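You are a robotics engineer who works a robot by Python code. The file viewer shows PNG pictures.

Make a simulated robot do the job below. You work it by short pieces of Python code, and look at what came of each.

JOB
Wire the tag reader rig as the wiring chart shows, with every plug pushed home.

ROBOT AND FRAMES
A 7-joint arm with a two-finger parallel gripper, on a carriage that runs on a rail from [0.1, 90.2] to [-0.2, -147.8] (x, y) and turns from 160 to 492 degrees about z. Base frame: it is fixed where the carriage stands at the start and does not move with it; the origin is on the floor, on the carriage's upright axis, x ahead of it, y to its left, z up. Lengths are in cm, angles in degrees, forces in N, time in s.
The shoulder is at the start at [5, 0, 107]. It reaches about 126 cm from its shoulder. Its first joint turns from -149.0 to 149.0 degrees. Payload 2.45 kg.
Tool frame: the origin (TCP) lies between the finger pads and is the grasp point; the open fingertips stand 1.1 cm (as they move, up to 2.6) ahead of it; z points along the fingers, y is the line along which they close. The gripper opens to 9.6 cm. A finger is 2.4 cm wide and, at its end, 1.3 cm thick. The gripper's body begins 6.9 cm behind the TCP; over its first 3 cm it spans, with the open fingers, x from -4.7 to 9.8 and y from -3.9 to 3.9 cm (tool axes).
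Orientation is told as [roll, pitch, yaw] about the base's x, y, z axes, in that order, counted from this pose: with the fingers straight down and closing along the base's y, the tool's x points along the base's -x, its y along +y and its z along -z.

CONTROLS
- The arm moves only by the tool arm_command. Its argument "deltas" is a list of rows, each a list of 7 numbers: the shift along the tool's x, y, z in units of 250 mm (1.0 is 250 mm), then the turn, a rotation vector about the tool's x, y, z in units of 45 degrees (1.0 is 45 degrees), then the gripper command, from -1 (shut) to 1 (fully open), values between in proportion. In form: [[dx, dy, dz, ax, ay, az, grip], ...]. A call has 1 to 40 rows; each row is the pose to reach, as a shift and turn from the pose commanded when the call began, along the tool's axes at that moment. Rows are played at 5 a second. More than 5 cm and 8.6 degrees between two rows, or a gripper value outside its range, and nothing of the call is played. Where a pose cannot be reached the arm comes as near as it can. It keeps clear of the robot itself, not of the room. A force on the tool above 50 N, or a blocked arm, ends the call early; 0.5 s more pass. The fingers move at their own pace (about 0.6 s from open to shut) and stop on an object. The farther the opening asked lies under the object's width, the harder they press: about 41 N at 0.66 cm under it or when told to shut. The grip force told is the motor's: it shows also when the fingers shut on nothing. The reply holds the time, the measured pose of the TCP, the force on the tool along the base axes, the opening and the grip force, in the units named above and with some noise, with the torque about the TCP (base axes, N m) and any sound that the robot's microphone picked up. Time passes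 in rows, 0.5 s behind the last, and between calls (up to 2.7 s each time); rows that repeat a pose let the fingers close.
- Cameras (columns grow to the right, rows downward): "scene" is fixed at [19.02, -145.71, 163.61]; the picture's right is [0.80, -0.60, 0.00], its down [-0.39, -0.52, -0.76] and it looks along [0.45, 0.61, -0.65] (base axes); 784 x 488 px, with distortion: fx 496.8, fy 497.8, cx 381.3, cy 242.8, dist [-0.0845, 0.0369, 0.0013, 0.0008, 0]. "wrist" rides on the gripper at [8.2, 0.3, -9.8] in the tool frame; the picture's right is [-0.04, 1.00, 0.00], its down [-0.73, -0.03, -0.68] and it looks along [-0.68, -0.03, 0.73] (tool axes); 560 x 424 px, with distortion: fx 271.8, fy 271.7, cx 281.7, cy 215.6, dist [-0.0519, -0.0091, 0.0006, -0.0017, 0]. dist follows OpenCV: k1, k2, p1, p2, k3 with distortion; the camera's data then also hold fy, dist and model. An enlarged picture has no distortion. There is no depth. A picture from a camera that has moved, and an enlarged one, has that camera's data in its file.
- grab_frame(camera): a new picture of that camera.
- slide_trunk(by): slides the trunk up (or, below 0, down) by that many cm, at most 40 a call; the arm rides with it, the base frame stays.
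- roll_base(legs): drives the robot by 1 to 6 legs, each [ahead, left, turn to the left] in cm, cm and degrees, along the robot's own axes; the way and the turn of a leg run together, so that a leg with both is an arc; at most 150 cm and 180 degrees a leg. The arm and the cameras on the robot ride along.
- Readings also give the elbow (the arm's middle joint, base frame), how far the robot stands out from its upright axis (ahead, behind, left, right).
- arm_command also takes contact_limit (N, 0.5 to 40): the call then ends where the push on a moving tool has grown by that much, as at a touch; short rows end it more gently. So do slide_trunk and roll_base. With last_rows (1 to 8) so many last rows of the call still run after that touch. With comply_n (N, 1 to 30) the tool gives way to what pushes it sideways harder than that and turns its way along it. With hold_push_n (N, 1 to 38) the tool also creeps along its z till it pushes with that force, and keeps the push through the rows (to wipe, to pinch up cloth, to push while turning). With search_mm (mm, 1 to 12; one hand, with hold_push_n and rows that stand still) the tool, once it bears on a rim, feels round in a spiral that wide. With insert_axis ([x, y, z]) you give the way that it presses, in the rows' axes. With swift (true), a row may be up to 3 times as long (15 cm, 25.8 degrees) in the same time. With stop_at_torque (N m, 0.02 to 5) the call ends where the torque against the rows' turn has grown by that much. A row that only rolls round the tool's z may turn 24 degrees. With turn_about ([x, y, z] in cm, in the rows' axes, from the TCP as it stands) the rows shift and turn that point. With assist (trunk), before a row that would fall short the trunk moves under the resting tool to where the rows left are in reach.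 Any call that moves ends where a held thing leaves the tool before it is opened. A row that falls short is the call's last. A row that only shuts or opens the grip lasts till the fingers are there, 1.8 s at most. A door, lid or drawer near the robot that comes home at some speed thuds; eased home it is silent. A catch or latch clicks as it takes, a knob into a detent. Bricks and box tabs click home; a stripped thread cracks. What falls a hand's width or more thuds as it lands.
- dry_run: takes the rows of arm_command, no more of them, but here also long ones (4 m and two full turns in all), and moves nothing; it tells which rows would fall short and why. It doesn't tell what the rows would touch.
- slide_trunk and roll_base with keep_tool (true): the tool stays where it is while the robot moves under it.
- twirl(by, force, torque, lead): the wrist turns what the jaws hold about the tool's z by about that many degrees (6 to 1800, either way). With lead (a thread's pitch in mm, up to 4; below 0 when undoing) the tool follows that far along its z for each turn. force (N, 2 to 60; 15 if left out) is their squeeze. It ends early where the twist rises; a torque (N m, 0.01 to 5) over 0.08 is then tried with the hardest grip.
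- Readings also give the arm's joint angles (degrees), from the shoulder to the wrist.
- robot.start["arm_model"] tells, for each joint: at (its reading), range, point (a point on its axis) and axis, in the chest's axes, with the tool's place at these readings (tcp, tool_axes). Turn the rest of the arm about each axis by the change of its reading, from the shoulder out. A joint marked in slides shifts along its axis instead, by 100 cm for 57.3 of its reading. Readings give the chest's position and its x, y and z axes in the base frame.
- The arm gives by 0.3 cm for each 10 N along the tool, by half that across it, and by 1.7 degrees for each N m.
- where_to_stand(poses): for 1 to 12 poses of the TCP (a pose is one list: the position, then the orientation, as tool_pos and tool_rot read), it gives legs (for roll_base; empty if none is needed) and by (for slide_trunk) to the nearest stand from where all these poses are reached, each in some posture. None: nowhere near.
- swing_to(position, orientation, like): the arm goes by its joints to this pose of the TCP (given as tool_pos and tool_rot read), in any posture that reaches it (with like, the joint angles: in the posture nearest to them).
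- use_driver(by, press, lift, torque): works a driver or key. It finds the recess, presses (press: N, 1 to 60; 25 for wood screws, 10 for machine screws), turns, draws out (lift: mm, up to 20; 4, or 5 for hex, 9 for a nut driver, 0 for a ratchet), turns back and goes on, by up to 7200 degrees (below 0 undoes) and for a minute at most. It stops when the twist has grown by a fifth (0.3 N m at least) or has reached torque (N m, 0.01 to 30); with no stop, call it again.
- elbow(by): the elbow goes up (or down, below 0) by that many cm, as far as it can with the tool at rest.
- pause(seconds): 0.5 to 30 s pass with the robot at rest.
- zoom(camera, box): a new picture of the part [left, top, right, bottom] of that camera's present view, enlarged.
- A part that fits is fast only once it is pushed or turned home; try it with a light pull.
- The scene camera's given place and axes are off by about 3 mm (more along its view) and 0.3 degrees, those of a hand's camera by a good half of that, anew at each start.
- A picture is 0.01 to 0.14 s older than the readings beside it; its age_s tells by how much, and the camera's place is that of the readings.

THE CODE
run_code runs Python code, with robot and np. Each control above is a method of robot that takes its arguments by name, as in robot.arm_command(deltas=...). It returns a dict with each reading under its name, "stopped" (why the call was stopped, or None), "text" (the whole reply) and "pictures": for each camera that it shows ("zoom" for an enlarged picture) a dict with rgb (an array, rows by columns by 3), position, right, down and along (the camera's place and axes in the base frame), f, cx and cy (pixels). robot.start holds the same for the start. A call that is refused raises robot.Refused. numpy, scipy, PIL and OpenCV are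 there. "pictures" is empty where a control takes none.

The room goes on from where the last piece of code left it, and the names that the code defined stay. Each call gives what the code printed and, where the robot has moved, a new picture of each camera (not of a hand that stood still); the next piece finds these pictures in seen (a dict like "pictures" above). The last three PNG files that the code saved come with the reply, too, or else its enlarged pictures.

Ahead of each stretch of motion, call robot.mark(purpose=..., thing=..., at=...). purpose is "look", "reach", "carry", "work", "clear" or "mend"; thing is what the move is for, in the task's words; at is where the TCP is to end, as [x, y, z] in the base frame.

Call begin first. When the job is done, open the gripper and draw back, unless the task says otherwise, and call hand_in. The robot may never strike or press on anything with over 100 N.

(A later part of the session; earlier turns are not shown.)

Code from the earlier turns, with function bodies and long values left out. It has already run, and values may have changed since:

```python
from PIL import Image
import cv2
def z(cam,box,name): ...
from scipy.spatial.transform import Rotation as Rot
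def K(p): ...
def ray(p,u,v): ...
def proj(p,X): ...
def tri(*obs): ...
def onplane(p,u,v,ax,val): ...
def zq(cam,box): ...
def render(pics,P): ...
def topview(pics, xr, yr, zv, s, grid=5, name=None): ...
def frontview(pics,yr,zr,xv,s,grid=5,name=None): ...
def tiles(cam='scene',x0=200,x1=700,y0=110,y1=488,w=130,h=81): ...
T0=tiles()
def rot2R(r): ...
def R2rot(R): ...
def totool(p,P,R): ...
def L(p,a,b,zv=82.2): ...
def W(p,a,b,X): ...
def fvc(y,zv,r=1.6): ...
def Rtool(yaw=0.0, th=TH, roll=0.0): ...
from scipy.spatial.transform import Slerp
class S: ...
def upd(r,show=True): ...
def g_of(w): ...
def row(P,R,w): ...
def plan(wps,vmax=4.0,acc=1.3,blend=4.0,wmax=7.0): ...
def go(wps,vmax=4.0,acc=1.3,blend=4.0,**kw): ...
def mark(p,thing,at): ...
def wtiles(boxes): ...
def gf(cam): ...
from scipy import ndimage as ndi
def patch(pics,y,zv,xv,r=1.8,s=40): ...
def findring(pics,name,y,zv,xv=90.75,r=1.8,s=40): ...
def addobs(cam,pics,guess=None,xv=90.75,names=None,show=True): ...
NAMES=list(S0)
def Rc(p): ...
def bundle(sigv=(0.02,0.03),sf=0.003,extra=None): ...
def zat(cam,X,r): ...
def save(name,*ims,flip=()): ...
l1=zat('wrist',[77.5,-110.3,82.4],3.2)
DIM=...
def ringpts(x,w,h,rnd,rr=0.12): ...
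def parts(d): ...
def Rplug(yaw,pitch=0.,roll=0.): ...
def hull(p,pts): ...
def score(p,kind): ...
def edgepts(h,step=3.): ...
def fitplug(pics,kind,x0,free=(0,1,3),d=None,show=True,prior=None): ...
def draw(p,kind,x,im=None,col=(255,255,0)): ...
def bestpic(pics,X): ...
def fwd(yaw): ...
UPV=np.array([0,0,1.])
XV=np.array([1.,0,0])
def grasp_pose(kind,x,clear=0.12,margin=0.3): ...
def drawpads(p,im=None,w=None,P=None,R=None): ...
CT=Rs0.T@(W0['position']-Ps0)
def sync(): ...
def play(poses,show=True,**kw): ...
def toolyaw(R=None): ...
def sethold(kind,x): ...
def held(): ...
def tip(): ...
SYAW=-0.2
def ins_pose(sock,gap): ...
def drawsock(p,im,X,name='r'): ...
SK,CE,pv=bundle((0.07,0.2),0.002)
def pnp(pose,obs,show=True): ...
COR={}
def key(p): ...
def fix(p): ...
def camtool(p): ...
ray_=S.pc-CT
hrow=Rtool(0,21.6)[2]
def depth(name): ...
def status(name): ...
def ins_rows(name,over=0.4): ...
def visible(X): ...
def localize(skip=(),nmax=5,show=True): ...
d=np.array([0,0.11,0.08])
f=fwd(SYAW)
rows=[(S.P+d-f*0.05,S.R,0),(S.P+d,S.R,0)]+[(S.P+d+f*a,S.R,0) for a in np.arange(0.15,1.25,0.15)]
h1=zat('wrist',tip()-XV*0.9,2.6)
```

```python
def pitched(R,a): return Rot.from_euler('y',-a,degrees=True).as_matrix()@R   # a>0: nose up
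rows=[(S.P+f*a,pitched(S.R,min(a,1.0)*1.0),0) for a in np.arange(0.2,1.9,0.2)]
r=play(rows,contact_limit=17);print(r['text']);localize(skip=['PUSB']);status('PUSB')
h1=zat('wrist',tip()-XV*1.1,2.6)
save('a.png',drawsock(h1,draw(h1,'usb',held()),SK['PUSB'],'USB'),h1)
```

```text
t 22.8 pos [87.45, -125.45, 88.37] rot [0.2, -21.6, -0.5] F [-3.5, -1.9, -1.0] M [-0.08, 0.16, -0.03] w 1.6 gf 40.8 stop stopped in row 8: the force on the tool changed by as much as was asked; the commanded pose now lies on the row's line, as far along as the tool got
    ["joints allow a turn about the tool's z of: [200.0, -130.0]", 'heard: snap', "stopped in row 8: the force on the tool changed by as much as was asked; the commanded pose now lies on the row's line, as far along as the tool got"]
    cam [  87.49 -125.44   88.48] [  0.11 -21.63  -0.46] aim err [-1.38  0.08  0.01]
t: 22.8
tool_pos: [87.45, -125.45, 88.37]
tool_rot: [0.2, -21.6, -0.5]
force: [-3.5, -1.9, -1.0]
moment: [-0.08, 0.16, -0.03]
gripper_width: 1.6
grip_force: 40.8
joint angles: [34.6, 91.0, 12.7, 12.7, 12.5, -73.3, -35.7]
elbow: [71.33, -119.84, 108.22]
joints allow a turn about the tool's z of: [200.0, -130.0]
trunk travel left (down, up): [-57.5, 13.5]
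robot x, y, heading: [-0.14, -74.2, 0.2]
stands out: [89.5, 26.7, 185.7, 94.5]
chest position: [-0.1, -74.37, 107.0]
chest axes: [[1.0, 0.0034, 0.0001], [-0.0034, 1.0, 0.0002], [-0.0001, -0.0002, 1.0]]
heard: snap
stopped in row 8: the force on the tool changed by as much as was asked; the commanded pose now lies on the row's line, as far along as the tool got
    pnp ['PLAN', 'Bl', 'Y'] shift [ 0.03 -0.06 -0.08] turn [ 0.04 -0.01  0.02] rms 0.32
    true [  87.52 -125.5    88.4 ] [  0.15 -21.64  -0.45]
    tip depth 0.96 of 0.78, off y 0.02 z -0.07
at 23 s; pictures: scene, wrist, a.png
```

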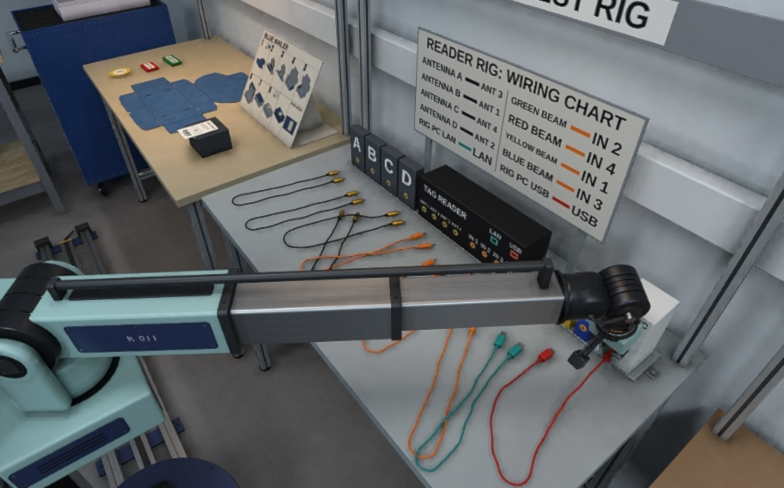

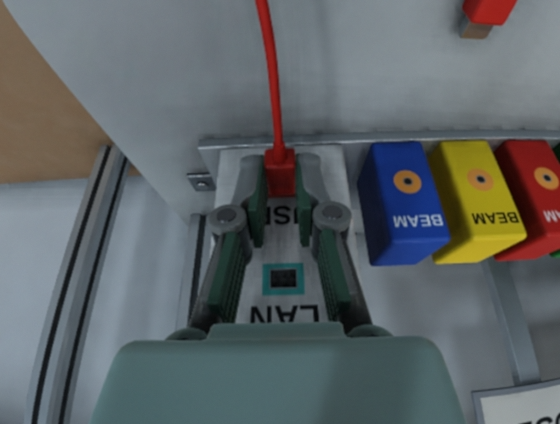

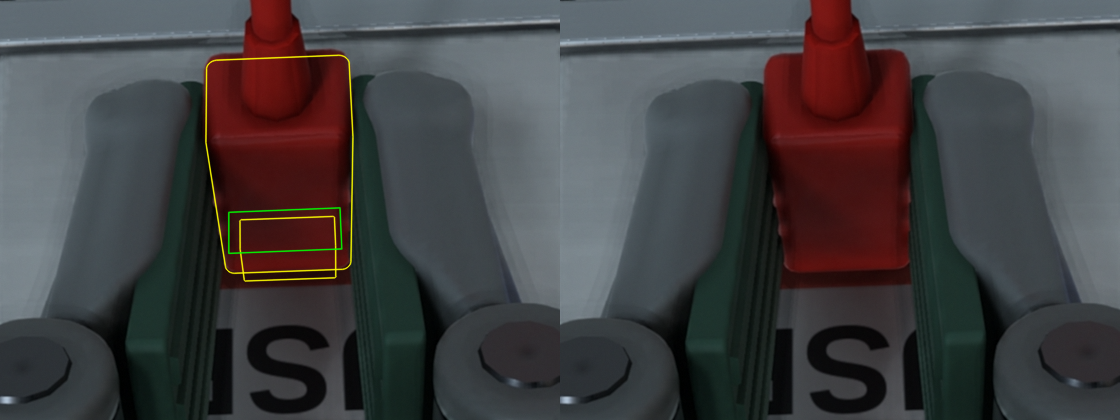

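```python
Ph=S.P.copy();Rh=S.R.copy()
rows=[(Ph-f*a,Rh,0) for a in (0.2,0.4,0.4,0.4)]
r=play(rows);localize(skip=['PUSB']);status('PUSB')
```

```text
t 23.7 pos [87.41, -125.45, 88.33] rot [0.2, -22.4, -0.5] F [2.0, -1.7, -1.6] M [-0.01, 0.03, 0.02] w 1.6 gf 40.8 stop None
    ['mean force: [2.78, -1.68, -2.69]', "joints allow a turn about the tool's z of: [200.0, -130.0]"]
    cam [  87.47 -125.39   88.3 ] [  0.09 -22.45  -0.4 ] aim err [ 0.35  0.1  -0.1 ]
    pnp ['PLAN', 'Bl', 'Y'] shift [ 0.02 -0.11  0.05] turn [ 0.13 -0.02  0.01] rms 0.26
    true [  87.49 -125.5    88.36] [  0.22 -22.47  -0.44]
    tip depth 0.97 of 0.78, off y 0.02 z -0.06
at 24 s; pictures: scene, wrist, 186_zoom.png, 187_zoom.png, 188_zoom.png
```

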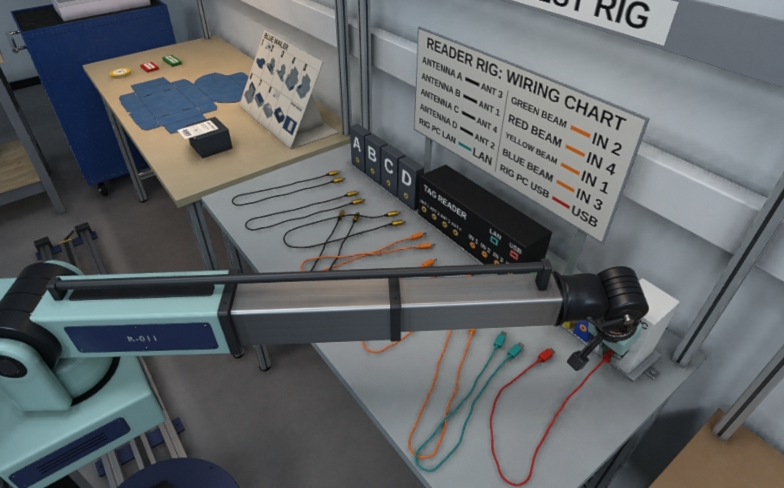

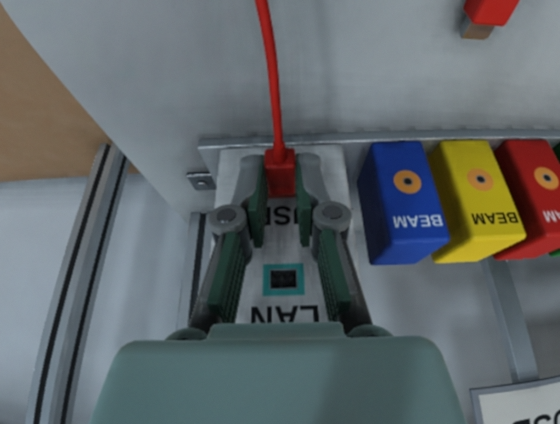

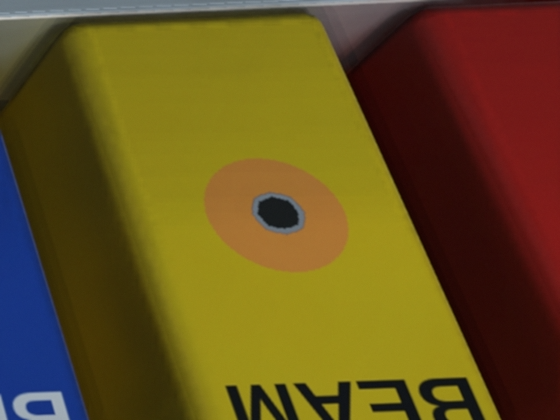

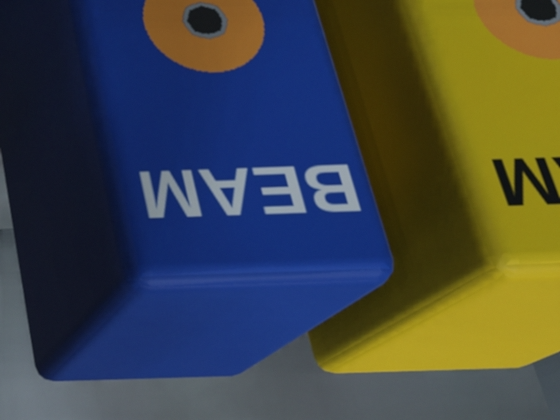

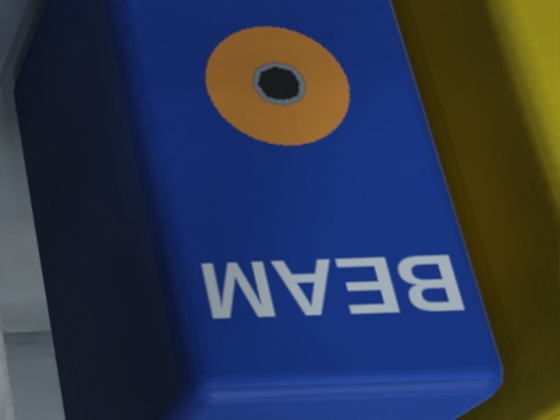

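```python
S.done.add('PUSB');S.ZT=82.05
ZC={'usb':82.67,'lan':82.67,'or':82.68,'gold':82.68}
def visible(X):
    c=Rc(S.cam).T@(X-S.cam['position'])
    if c[2]<5 or abs(c[0]/c[2])>1.05 or abs(c[1]/c[2])>0.8: return False
    u,v=proj(S.cam,X)
    if not(20<u<540 and 20<v<312): return False
    if v>140:
        hw=S.last['gripper_width']/2*22;du=abs(u-281)
        if hw-14<du<hw+58: return False
    return True
xa=fitplug([fix(l1)],'lan',[76.3,-108.3,82.67,20],free=(0,1,3))
def letgo(thing,w):
    mark('clear',thing,S.P);return play([(S.P,S.R,w)])
def reach(kind,x,thing,w=None,via=None,up=3.0,hov=3.0,wmid=None):
    w=w or DIM[kind]['W']+1.2;Pg,Rg=grasp_pose(kind,x,clear=0.06);mark('reach',thing,Pg)
    H=Pg+UPV*hov;wps=[(S.P-S.R[:,2]*up,S.R,S.w)]
    for v in (via or []): wps.append((np.array(v,float),Rg,wmid or w))
    wps.append((H,Rg,w));r=go(wps,vmax=3.5,acc=1.0,blend=3);localize();return r
def look_plug(kind,x,rr=3.5):
    S.h=zat('wrist',np.array(x[:3])+UPV*0.5,rr);x=list(x[:4]);x[2]=ZC[kind]
    xf=fitplug([S.h],kind,x,free=(0,1,3));x2=fitplug([S.h],kind,xf[:6],free=(0,1,2,3))
    save('a.png',drawpads(S.h,draw(S.h,kind,xf)),S.h);return xf[:6]
letgo('USB lead plug',2.7)
reach('lan',xa,'LAN lead plug',via=[[79,-114,91.5]])
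xa=look_plug('lan',xa)
```

```text
lan fit [76.36, -108.44, 82.67, 20.09, 0.0, 0.0, 2.75, 1.56, 1.2] med 0.016 cover [np.float64(0.86)]
t 25.4 pos [87.42, -125.46, 88.34] rot [0.2, -22.2, -0.4] F [0.2, -0.2, -0.1] M [0.01, -0.01, 0.01] w 2.66 gf 0.0 stop None
    ['mean force: [-0.06, -0.03, -0.28]', "joints allow a turn about the tool's z of: [200.0, -130.0]"]
    cam [  87.4  -125.44   88.32] [  0.22 -22.19  -0.45] aim err [-0.09  0.06 -0.04]
t 28.0 pos [75.2, -108.61, 88.11] rot [-0.2, -22.4, 19.8] F [-0.6, -0.1, -0.1] M [0.01, 0.01, 0.03] w 2.66 gf 0.1 stop None
    ["joints allow a turn about the tool's z of: [220.0, -120.0]"]
    cam [  75.31 -108.73   88.07] [ -0.1  -22.35  19.82] aim err [-0.1   0.06  0.1 ]
    pnp ['G', 'Y', 'Bl', 'LAN', 'IN2'] shift [-0.03 -0.18  0.08] turn [-0.13 -0.06 -0.1 ] rms 0.24
    true [  75.29 -108.91   88.14] [ -0.26 -22.37  19.79]
lan fit [76.33, -108.41, 82.67, 21.01, 0.0, 0.0, 2.75, 1.56, 1.2] med 0.006 cover [np.float64(0.92)]
lan fit [76.35, -108.4, 82.65, 21.22, 0.0, 0.0, 2.75, 1.56, 1.2] med 0.006 cover [np.float64(0.92)]
at 28 s; pictures: scene, wrist, a.png
```

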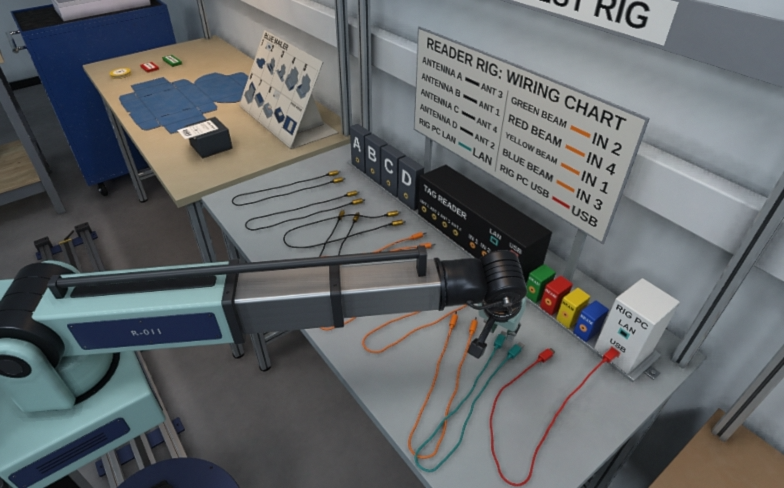

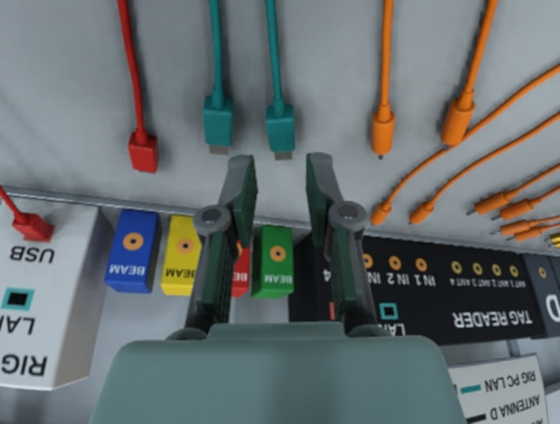

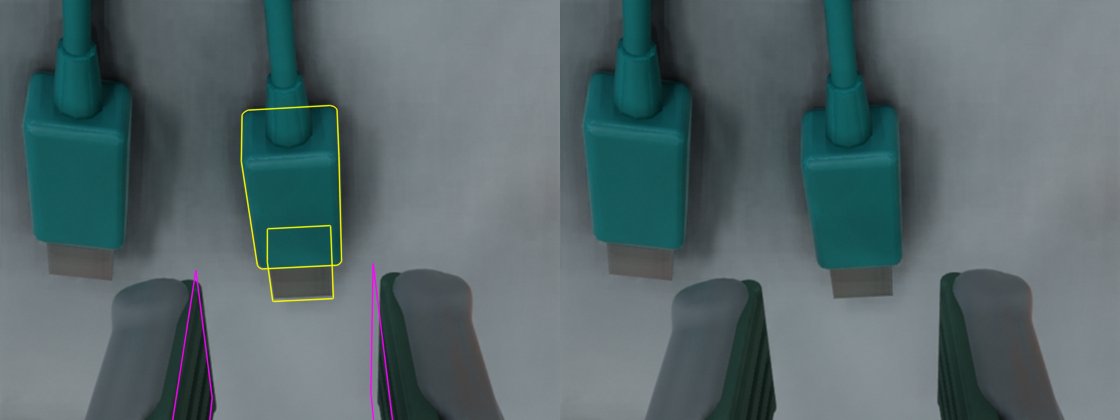

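```python
CT[1]=0.36;S.P,S.R=camtool(S.cam);DIM['lan']['pin']=1.15
def grab(kind,x,thing,w=None,clear=0.06,dz=0.,margin=0.3):
    w=w or S.w;Pg,Rg=grasp_pose(kind,x,clear=clear,margin=margin);Pg[2]+=dz;mark('reach',thing,Pg)
    ps=plan([(Pg,Rg,w)],vmax=1.2,acc=0.5);ps=[(p,R,w) for p,R,_ in ps]
    r=play(ps+[(Pg,Rg,w)],contact_limit=6)
    if r['stopped']: print('TOUCHED on the way down');localize();return None
    r=play([(S.P,S.R,0.)]);localize()
    S.h=zat('wrist',np.array(x[:3]),2.8)
    c=S.P+S.R@(S.R.T@(np.array(x[:3])-S.P)*[1,0,1])
    xf=fitplug([S.h],kind,[c[0],c[1],x[2],toolyaw()],free=(0,1));sethold(kind,xf)
    save('a.png',draw(S.h,kind,xf),S.h);return xf
xg=grab('lan',xa,'LAN lead plug',w=2.2)
```

```text
t 29.8 pos [75.32, -108.62, 85.14] rot [0.4, -22.1, 21.3] F [-0.2, 0.2, 0.5] M [0.04, -0.01, 0.01] w 2.21 gf 0.2 stop None
    ["joints allow a turn about the tool's z of: [220.0, -110.0]"]
    cam [  75.28 -108.59   85.03] [  0.31 -22.17  21.26] aim err [-0.1   0.18  0.06]
t 30.6 pos [75.28, -108.63, 85.01] rot [0.1, -21.7, 21.4] F [0.6, 0.0, 0.6] M [0.0, 0.02, 0.01] w 1.59 gf 41.4 stop None
    ['mean force: [0.41, -0.08, 0.47]', "joints allow a turn about the tool's z of: [220.0, -110.0]"]
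    cam [  75.36 -108.6    84.97] [  0.01 -21.76  21.42] aim err [ 0.08 -0.01 -0.06]
    pnp ['Y', 'Bl', 'IN2', 'IN1', 'ANT4'] shift [-0.04 -0.11 -0.  ] turn [-0.08 -0.   -0.2 ] rms 0.20
    true [  75.32 -108.72   84.97] [ -0.06 -21.74  21.26]
lan fit [76.3, -108.34, 82.67, 21.23, 0.0, 0.0, 2.75, 1.56, 1.2] med 0.013 cover [np.float64(0.61)]
in hand [-0.12  0.    2.52] [ 0.   -0.26  0.06]
at 31 s; pictures: scene, wrist, a.png
```

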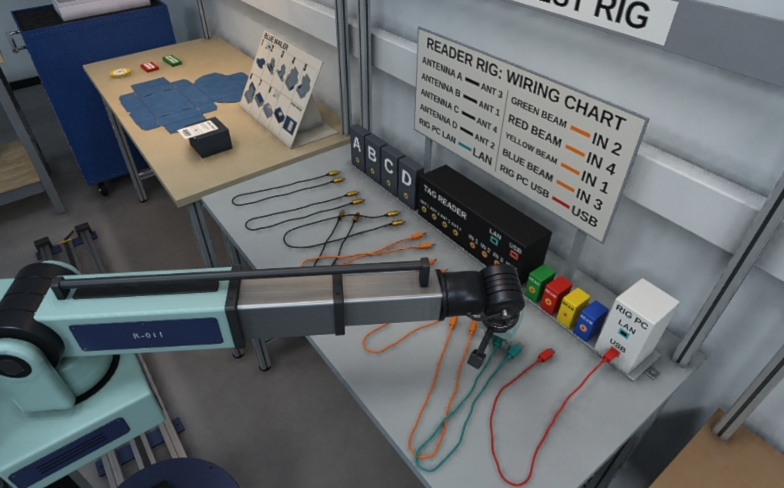

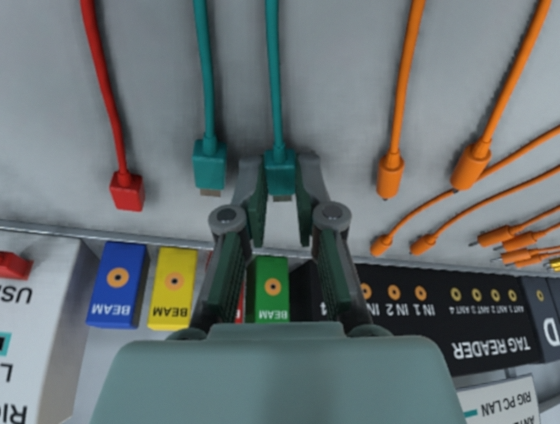

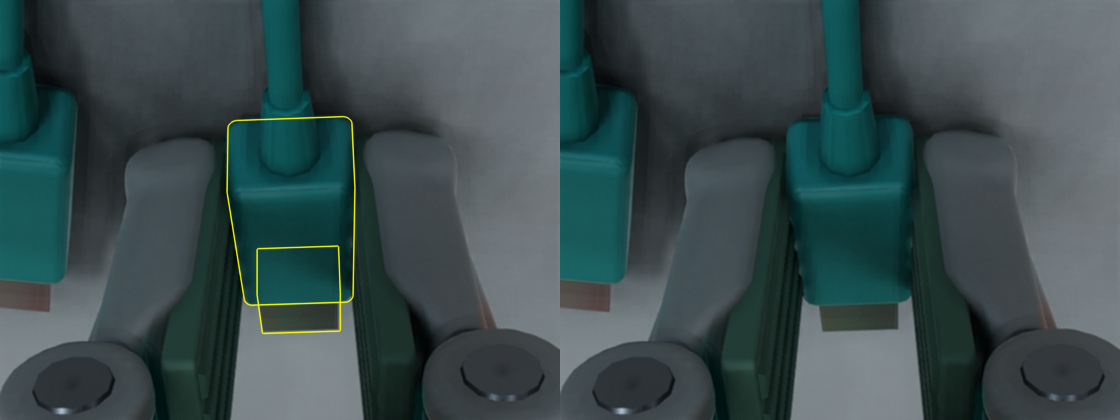

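```python
T0f=[fix(p) for p in T0]
def facex(y): return 90.148+0.317*(y+80)/100
LM={}
for k in ('A','B','C','D'): LM['t'+k]=(SK[k][1],90.3,1.7,0.9)
for k in ('ANT1','ANT2','ANT3','ANT4','IN1','IN2','IN3','IN4','PUSB'): LM['t'+k]=(SK[k][1],87.95,1.4,0.6)
for k in ('G','R','Y','Bl'): LM['t'+k]=(SK[k][1],88.6,1.25,0.5)
for k in ('LAN','USB','PLAN'): LM['t'+k]=(SK[k][1],93.45,1.3,0.7)
LM['tRIG']=(-124.0,96.15,1.3,0.8);LM['tPC']=(-127.3,96.15,1.3,0.8)
for i,y in enumerate((-69.3,-75,-80.5)): LM['tT%d'%i]=(y,92.6,1.6,1.0)
def gray(pics,y,zv,ry,rz,s=40):
    ys=y-np.arange(-round(ry*s),round(ry*s)+1)/s;zs=zv-np.arange(-round(rz*s),round(rz*s)+1)/s;Y,Z=np.meshgrid(ys,zs)
    return render(pics,np.stack([facex(Y),Y,Z],-1)).astype(np.float32).mean(2)
TPL={}
for k,(y,zv,ry,rz) in LM.items(): SK[k]=np.array([facex(y),y,zv]);TPL[k]=gray(T0f,y,zv,ry,rz)
def findlabel(p,k):
    y,zv,ry,rz=LM[k];g=ndi.gaussian_filter(gray([p],y,zv,ry+0.6,rz+0.6),1.0);m=cv2.matchTemplate(g,TPL[k],cv2.TM_CCOEFF_NORMED)
    i,j=np.unravel_index(m.argmax(),m.shape)
    if m[i,j]<0.9 or not(0<i<m.shape[0]-1 and 0<j<m.shape[1]-1): return None
    sp=lambda a,b,c:(a-c)/(2*(a-2*b+c));di=i+sp(*m[i-1:i+2,j])-24;dj=j+sp(*m[i,j-1:j+2])-24
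    return np.array([facex(y),y-dj/40,zv-di/40]),m[i,j]
def localize(skip=(),nmax=6,show=True):
    cand=[k for k in list(NAMES)+list(LM) if k not in skip and k not in S.done and visible(SK[k])]
    cand.sort(key=lambda k:np.linalg.norm(SK[k]-S.P));ob=[];zs=[]
    for k in cand[:14]:
        if len(ob)>=nmax: break
        def inside(p):
            uv=proj(p,SK[k]+np.array([[0,a*1.9,b*1.5] for a in(-1,1) for b in(-1,1)]));return (uv>0).all() and (uv<[560,420]).all()
        p=next((q for q in zs if inside(q)),None)
        if p is None: p=zat('wrist',SK[k],3.2)['raw'];zs.append(p)
        b=findlabel(p,k) if k in LM else findring([p],k,SK[k][1],SK[k][2],SK[k][0])
        if b is not None and np.linalg.norm(b[0]-SK[k])<0.7: ob.append((k,b[0]))
    if ob: COR[key(S.cam)]=pnp(S.cam,ob,show)
    else: print('    no landmarks')
    S.P,S.R=camtool(S.cam);S.ob=ob
    if show: print('    true',S.P,R2rot(S.R))
Image.fromarray(np.vstack([np.hstack([np.pad(t,((0,85-t.shape[0]),(0,140-t.shape[1]))) for t in (list(TPL.values())+[np.zeros((1,1))]*5)[i:i+9]]) for i in (0,9,18)]).astype(np.uint8)).save('b.png')
localize(nmax=10)
def carry(name,thing,via=(),up=4.0,gap=0.9,vmax=3.0,lead=3.0):
    P1,R1=ins_pose(SK[name],gap);P2,_=ins_pose(SK[name],gap+lead);mark('carry',thing,P1)
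    wps=[(S.P+UPV*up,S.R,0)]+[(np.array(v,float),R1,0) for v in via]+[(P2,R1,0),(P1,R1,0)]
    r=go(wps,vmax=vmax,acc=0.7,blend=3);localize(skip=[name]);look_in(name);return r
def look_in(name):
    status(name);S.h=zat('wrist',held()[:3]+XV*1.2,2.6)
    save('a.png',drawsock(S.h,draw(S.h,S.kind,held()),SK[name],name),S.h)
carry('PLAN','LAN lead plug to RIG PC LAN',up=6);
```

```text
pnp ['Y', 'Bl', 'tBl', 'IN2', 'tIN2', 'IN1', 'tIN1', 'ANT4', 'tANT4', 'ANT3'] shift [-0.03 -0.11  0.02] turn [-0.08  0.08 -0.2 ] rms 0.37
    true [  75.33 -108.71   84.99] [ -0.03 -21.67  21.24]
t 33.6 pos [85.56, -125.36, 93.64] rot [0.2, -21.8, 0.1] F [0.5, -0.9, -0.1] M [-0.01, -0.01, 0.01] w 1.59 gf 40.4 stop None
    ["joints allow a turn about the tool's z of: [200.0, -130.0]"]
    cam [  85.63 -125.18   93.53] [  0.08 -21.83   0.29] aim err [ 0.1   0.27 -0.25]
    pnp ['tBl', 'Bl', 'tY', 'Y', 'tR', 'R'] shift [-0.04 -0.14  0.09] turn [ 0.07  0.04 -0.13] rms 0.50
    true [  85.6  -125.32   93.62] [  0.15 -21.78   0.13]
    tip depth -0.83 of 1.15, off y 0.16 z -0.16
at 34 s; pictures: scene, wrist, b.png, a.png
```

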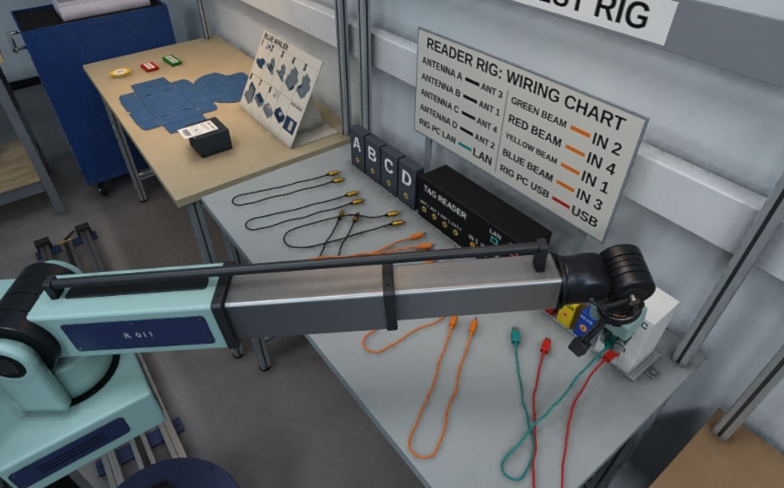

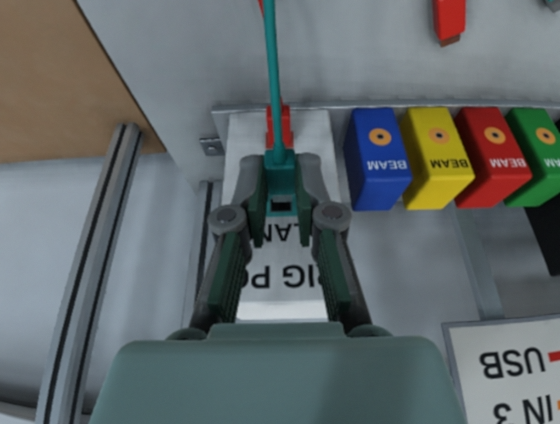

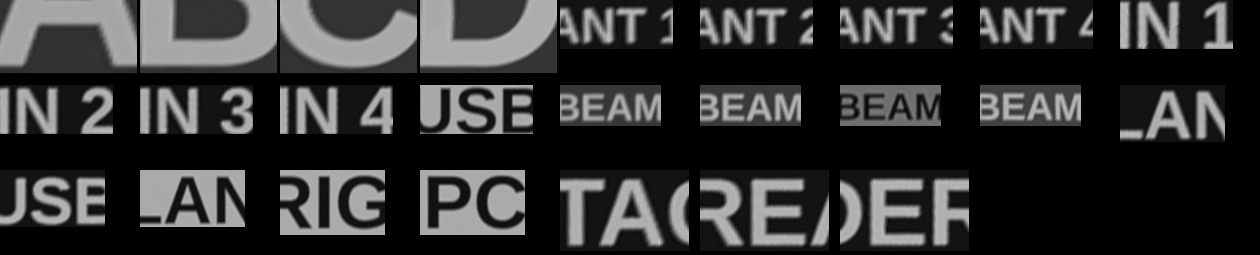

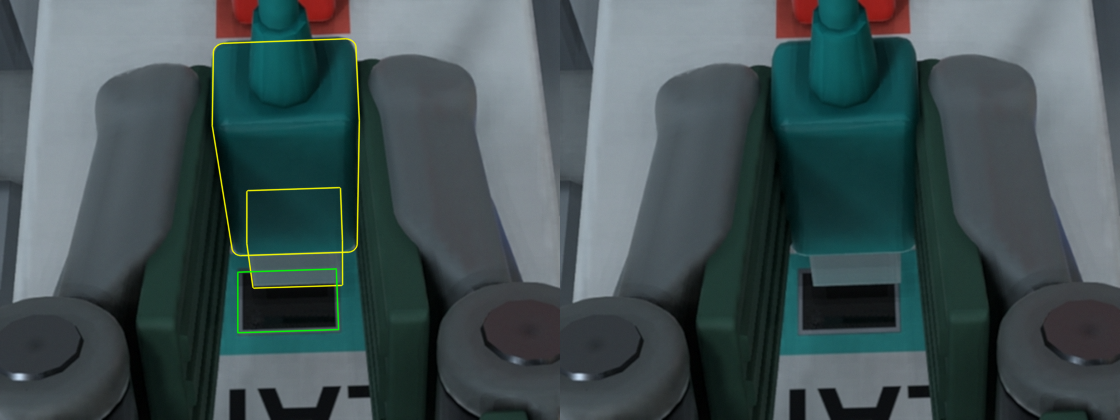

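```python
def insert(name,thing,lim=7,bias=(0,0),over=0.6,step=0.2,nose=0.5):
    g0=-depth(name);pin=DIM[S.kind]['pin'];X=SK[name]+[0,bias[0],bias[1]];out=[]
    mark('work',thing,ins_pose(X,-pin)[0])
    g1=min(g0-0.1,max(0.45,g0-0.5));Pa,Ra=ins_pose(X,g1)
    for t in (0.5,1.0): out.append((S.P+(Pa-S.P)*t,Slerp([0,1],Rot.from_matrix([S.R,Ra]))(t).as_matrix(),0))
    n=int(np.ceil((g1+pin+over)/step))
    for g in np.linspace(g1,-pin-over,n+1)[1:]:
        P,R=ins_pose(X,g);out.append((P,pitched(R,nose*np.clip((-g-0.4*pin)/(0.6*pin+0.3),0,1.5)),0))
    r=play(out,contact_limit=lim);localize(skip=[name]);look_in(name);return r
r=insert('PLAN','LAN lead plug into RIG PC LAN',bias=(0.02,0))
```

```text
t 36.3 pos [87.05, -125.55, 93.81] rot [0.4, -21.5, -0.1] F [0.7, 1.0, -0.4] M [0.02, -0.02, 0.01] w 1.59 gf 41.1 stop stopped in row 11: the force on the tool changed by as much as was asked; the commanded pose now lies on the row's line, as far along as the tool got
    ["joints allow a turn about the tool's z of: [200.0, -130.0]", "stopped in row 11: the force on the tool changed by as much as was asked; the commanded pose now lies on the row's line, as far along as the tool got"]
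    cam [  87.01 -125.52   93.76] [  0.35 -21.57  -0.26] aim err [-1.17 -0.09 -0.03]
    pnp ['tBl', 'Bl', 'tY', 'Y', 'tR', 'R'] shift [0.02 0.04 0.07] turn [-0.05  0.01 -0.06] rms 0.40
    true [  87.03 -125.48   93.83] [  0.3  -21.56  -0.3 ]
    tip depth 0.59 of 1.15, off y -0.02 z 0.04
at 36 s; pictures: scene, wrist, a.png
```

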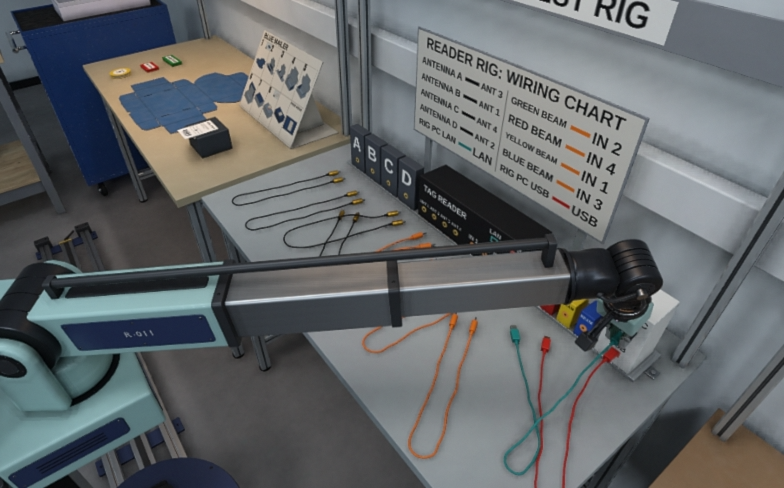

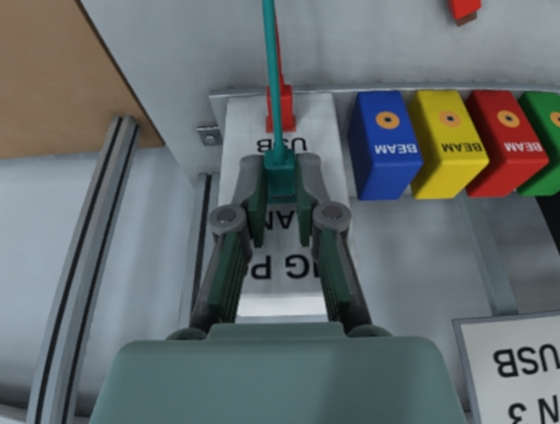

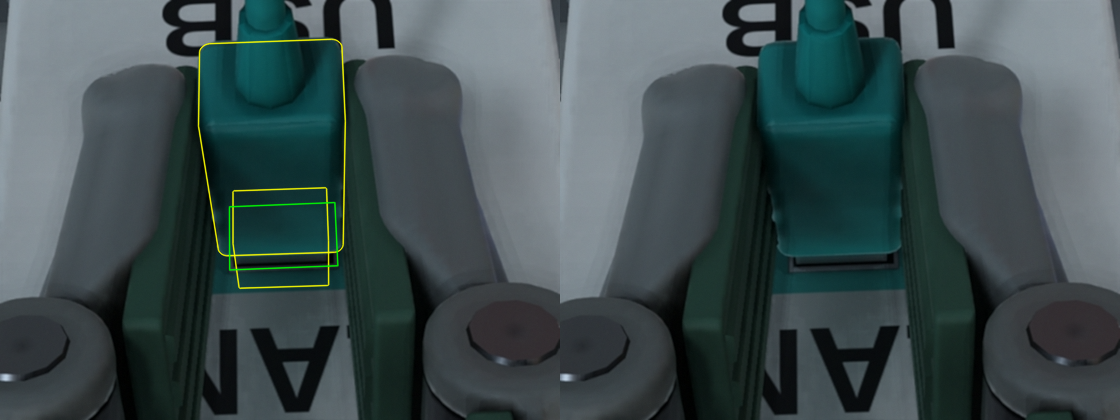

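```python
def seat(name,thing,lim=17,more=1.4):
    f=fwd(SYAW);rem=max(DIM[S.kind]['pin']-depth(name),0);mark('work',thing,S.P+f*rem)
    rows=[(S.P+f*a,pitched(S.R,min(a,1.0)*0.8),0) for a in np.arange(0.25,rem+more+0.01,0.25)]
    r=play(rows,contact_limit=lim);localize(skip=[name]);look_in(name);return r
def pull(name,thing):
    f=fwd(SYAW);d0=depth(name);Fx=S.last['force'][0];a=float(np.clip((3.0-Fx)/15.,0.2,0.55));mark('work',thing+', light pull',S.P)
    r=play([(S.P-f*b,S.R,0) for b in (a/2,a,a,a)]);localize(skip=[name]);look_in(name)
    ok=d0-depth(name)<0.12;print('    pull: moved %.2f'%(d0-depth(name)),'HOLDS' if ok else 'MOVED');return ok
r=seat('PLAN','LAN lead plug into RIG PC LAN')
if 'heard' in r['text']: pull('PLAN','LAN lead plug in RIG PC LAN')
```

```text
t 38.2 pos [87.53, -125.49, 93.82] rot [0.1, -21.8, -0.2] F [-4.5, -0.1, 0.0] M [-0.01, 0.13, 0.01] w 1.59 gf 40.9 stop stopped in row 7: the force on the tool changed by as much as was asked; the commanded pose now lies on the row's line, as far along as the tool got
    ["joints allow a turn about the tool's z of: [200.0, -130.0]", 'heard: snap', "stopped in row 7: the force on the tool changed by as much as was asked; the commanded pose now lies on the row's line, as far along as the tool got"]
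    cam [  87.54 -125.47   93.71] [  0.04 -21.86  -0.18] aim err [-1.24  0.02 -0.12]
    pnp ['tBl', 'Bl', 'tY', 'Y', 'tR', 'R'] shift [0.   0.01 0.1 ] turn [ 0.    0.   -0.08] rms 0.42
    true [  87.55 -125.46   93.81] [  0.05 -21.86  -0.26]
    tip depth 1.12 of 1.15, off y -0.01 z 0.03
t 39.1 pos [87.47, -125.52, 93.81] rot [-0.1, -23.2, -0.2] F [6.3, -1.0, -2.1] M [0.0, -0.06, -0.03] w 1.59 gf 41.1 stop None
    ['mean force: [5.08, -1.42, -2.68]', "joints allow a turn about the tool's z of: [200.0, -130.0]"]
    cam [  87.46 -125.4    93.79] [ -0.26 -23.29  -0.08] aim err [ 0.41  0.06 -0.02]
    pnp ['tBl', 'Bl', 'tY', 'Y', 'tR', 'R'] shift [-0.01 -0.05 -0.03] turn [-0.01  0.08 -0.15] rms 0.40
    true [  87.45 -125.45   93.76] [ -0.27 -23.21  -0.22]
    tip depth 1.08 of 1.15, off y -0.01 z 0.07
    pull: moved 0.05 HOLDS
at 39 s; pictures: scene, wrist, a.png
```

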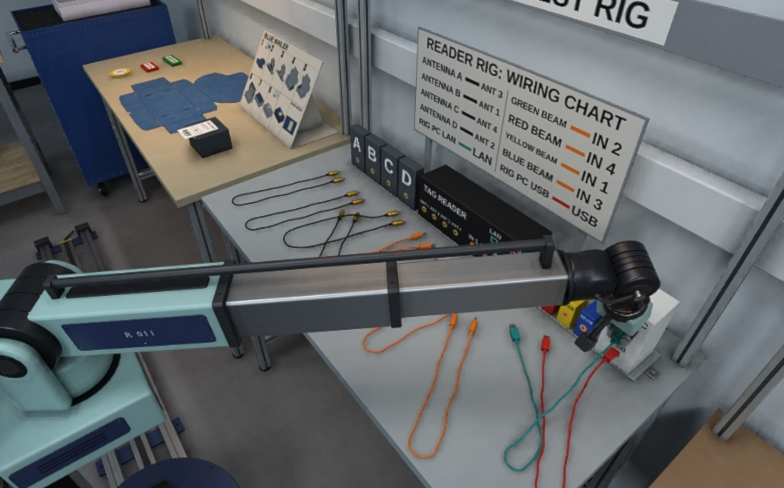

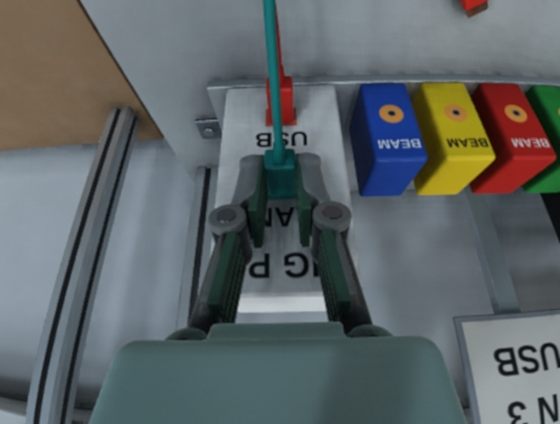

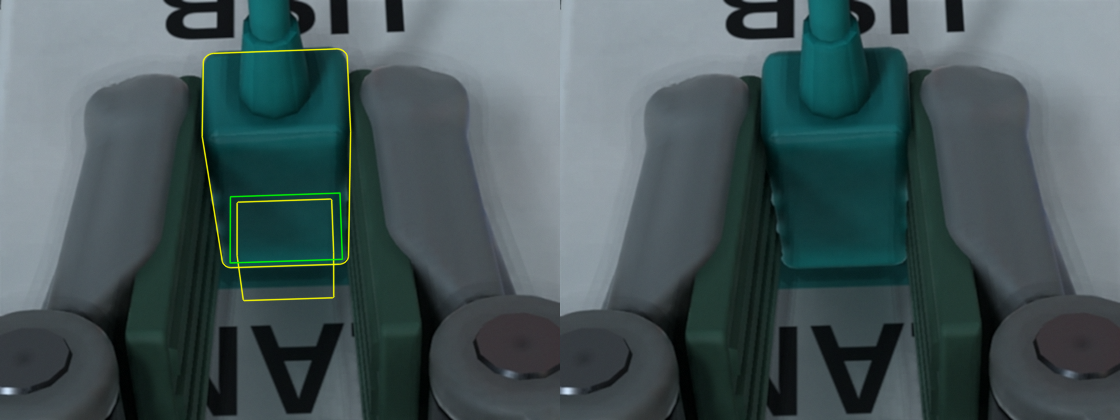

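```python
S.done.add('PLAN')
def pull(name,thing):
    f=fwd(SYAW);d0=depth(name);Fx=S.last['force'][0];a=float(np.clip((2.8-Fx)/19.,0.15,0.5));mark('work',thing+', light pull',S.P)
    r=play([(S.P-f*b,S.R,0) for b in (a/2,a,a,a)]);localize(skip=[name]);look_in(name)
    ok=d0-depth(name)<0.12;print('    pull: moved %.2f'%(d0-depth(name)),'HOLDS' if ok else 'MOVED');return ok
letgo('LAN lead plug',2.5)
x3a=[83.65,-91.2,82.68,18.6]
reach('or',x3a,'orange lead plug',w=2.4,via=[[82.3,-116,97],[82.3,-97,91.5]])
x3a=look_plug('or',x3a)
def overview(name='b.png',xr=(42,94),yr=(-138,-25),s=11):
    T=[fix(zq('scene',b)) for b in ([200,140,460,302],[400,170,660,332],[270,260,530,422],[440,290,700,452],[360,326,620,488])]
    topview(T,xr,yr,82.4,s,name=name);return T
T=overview()
```

```text
t 40.5 pos [87.48, -125.52, 93.82] rot [-0.1, -23.2, -0.2] F [-0.4, -0.6, -1.1] M [0.01, -0.01, 0.01] w 2.46 gf 0.1 stop None
    ['mean force: [0.05, 0.28, -0.1]', "joints allow a turn about the tool's z of: [200.0, -130.0]"]
    cam [  87.47 -125.4    93.8 ] [ -0.21 -23.22  -0.07] aim err [0.02 0.05 0.03]
t 44.0 pos [82.39, -91.58, 88.28] rot [0.5, -21.7, 18.3] F [0.0, -0.7, 0.3] M [-0.02, 0.0, 0.0] w 2.46 gf 0.0 stop None
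    ["joints allow a turn about the tool's z of: [200.0, -130.0]"]
    cam [ 82.45 -91.47  88.2 ] [  0.38 -21.72  18.37] aim err [-0.33  0.02  0.23]
    pnp ['tIN2', 'IN2', 'tIN4', 'IN4', 'USB', 'tANT4'] shift [ 0.02 -0.09  0.04] turn [ 0.04  0.01 -0.24] rms 0.24
    true [ 82.47 -91.57  88.24] [  0.42 -21.72  18.12]
or fit [83.5, -91.27, 82.68, 18.07, 0.0, 0.0, 2.93, 1.27, 1.27] med 0.005 cover [np.float64(0.93)]
or fit [83.55, -91.26, 82.64, 18.28, 0.0, 0.0, 2.93, 1.27, 1.27] med 0.006 cover [np.float64(0.92)]
at 44 s; pictures: scene, wrist, a.png, b.png
```

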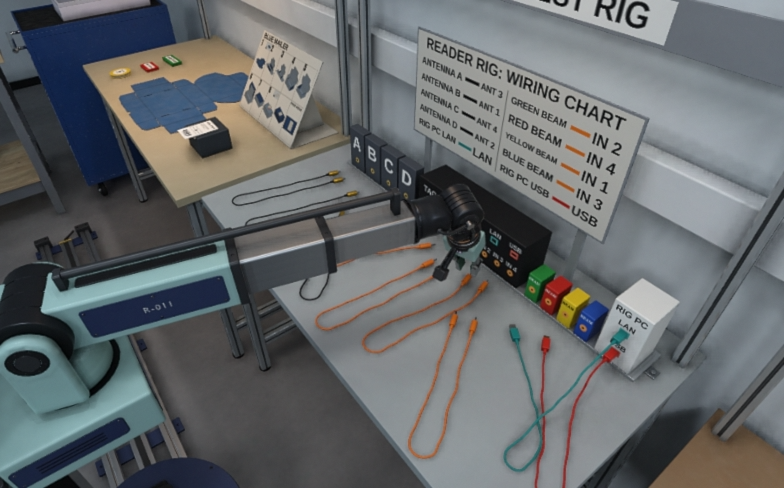

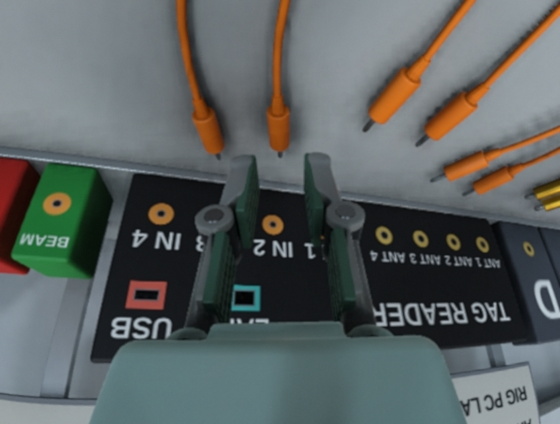

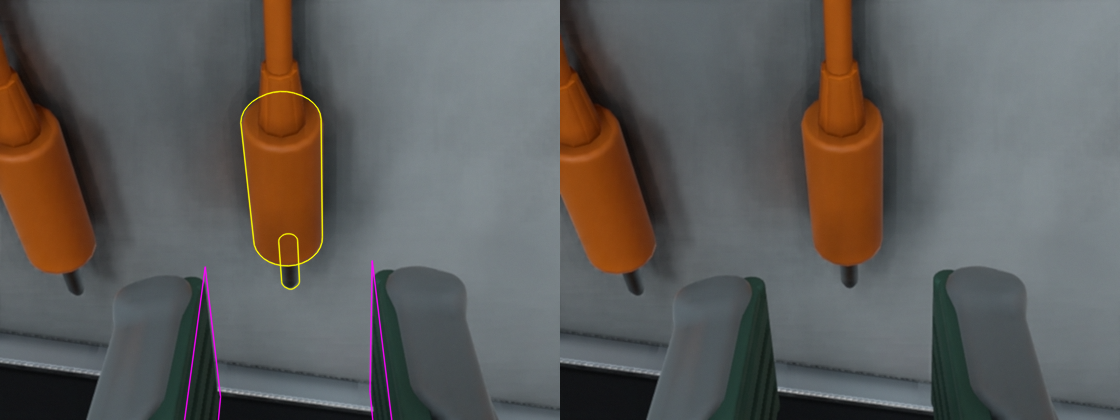

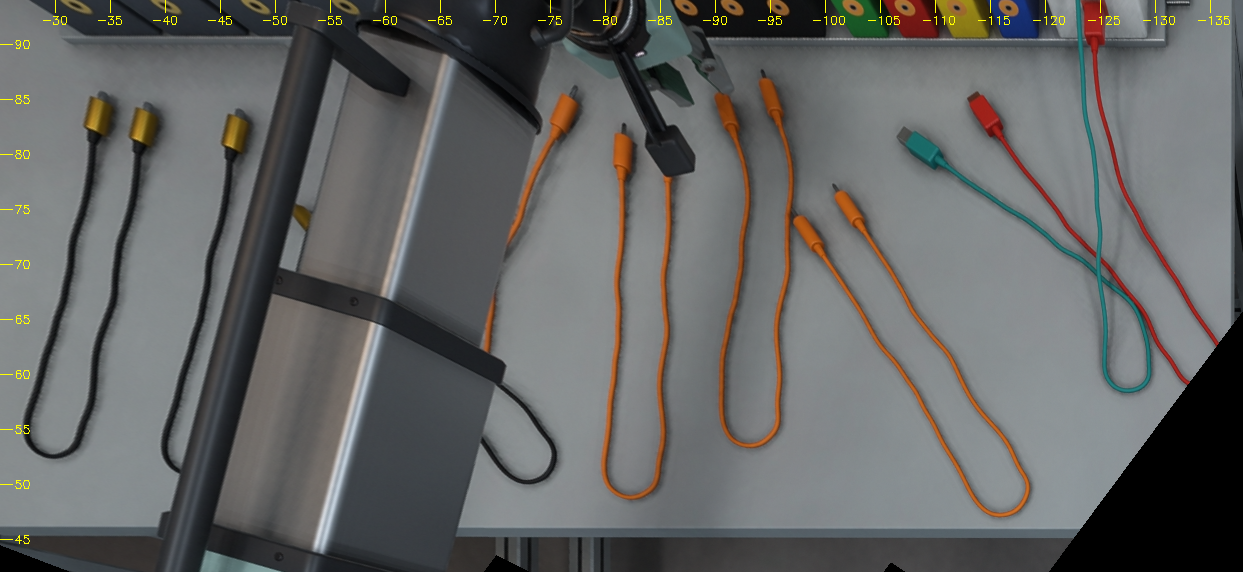

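```python
ZC['or']=82.66;x3a[2]=82.66
xg=grab('or',x3a,'orange lead plug')
if xg is not None and 1.0<S.last['gripper_width']<1.5:
    import shutil;shutil.copy('a.png','b.png')
    carry('IN2','orange lead plug to IN 2',up=3.2,lead=1.2,vmax=2)
```

```text
t 46.0 pos [82.73, -91.5, 84.87] rot [0.2, -21.9, 18.5] F [-0.5, -0.1, -0.1] M [-0.02, 0.01, 0.0] w 2.46 gf 0.1 stop None
    ["joints allow a turn about the tool's z of: [200.0, -130.0]"]
    cam [ 82.7  -91.59  84.82] [  0.03 -22.04  18.55] aim err [ 0.07 -0.03 -0.15]
t 46.8 pos [82.73, -91.49, 84.83] rot [0.1, -22.0, 18.0] F [0.5, 0.2, 0.5] M [0.01, -0.02, -0.03] w 1.29 gf 41.1 stop None
    ['mean force: [0.07, -0.19, 0.02]', "joints allow a turn about the tool's z of: [200.0, -130.0]"]
    cam [ 82.64 -91.63  84.86] [  0.04 -22.1   17.99] aim err [-0.06 -0.04  0.03]
    pnp ['IN4', 'tIN4', 'ANT4', 'tANT4', 'G', 'tG'] shift [0.11 0.04 0.03] turn [-0.04  0.08 -0.11] rms 0.44
    true [ 82.75 -91.59  84.88] [  0.03 -22.01  17.89]
or fit [83.57, -91.35, 82.66, 17.9, 0.0, 0.0, 2.93, 1.27, 1.27] med 0.017 cover [np.float64(0.89)]
in hand [ 0.04 -0.02  2.38] [ 0.    0.01 -0.03]
t 48.7 pos [85.35, -89.82, 88.14] rot [-0.1, -22.2, 0.2] F [-1.0, -0.5, 0.0] M [0.02, -0.02, 0.0] w 1.29 gf 40.9 stop None
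    ["joints allow a turn about the tool's z of: [180.0, -160.0]"]
    cam [ 85.36 -89.97  88.09] [ -0.14 -22.2    0.24] aim err [-0.23 -0.05 -0.13]
    pnp ['tIN4', 'IN4', 'USB', 'tANT4', 'ANT4', 'tT2'] shift [0.08 0.08 0.07] turn [0.04 0.1  0.  ] rms 0.32
    true [ 85.44 -89.89  88.16] [ -0.09 -22.11   0.22]
    tip depth -1.05 of 1.30, off y 0.05 z -0.06
at 49 s; pictures: scene, wrist, b.png, a.png
```

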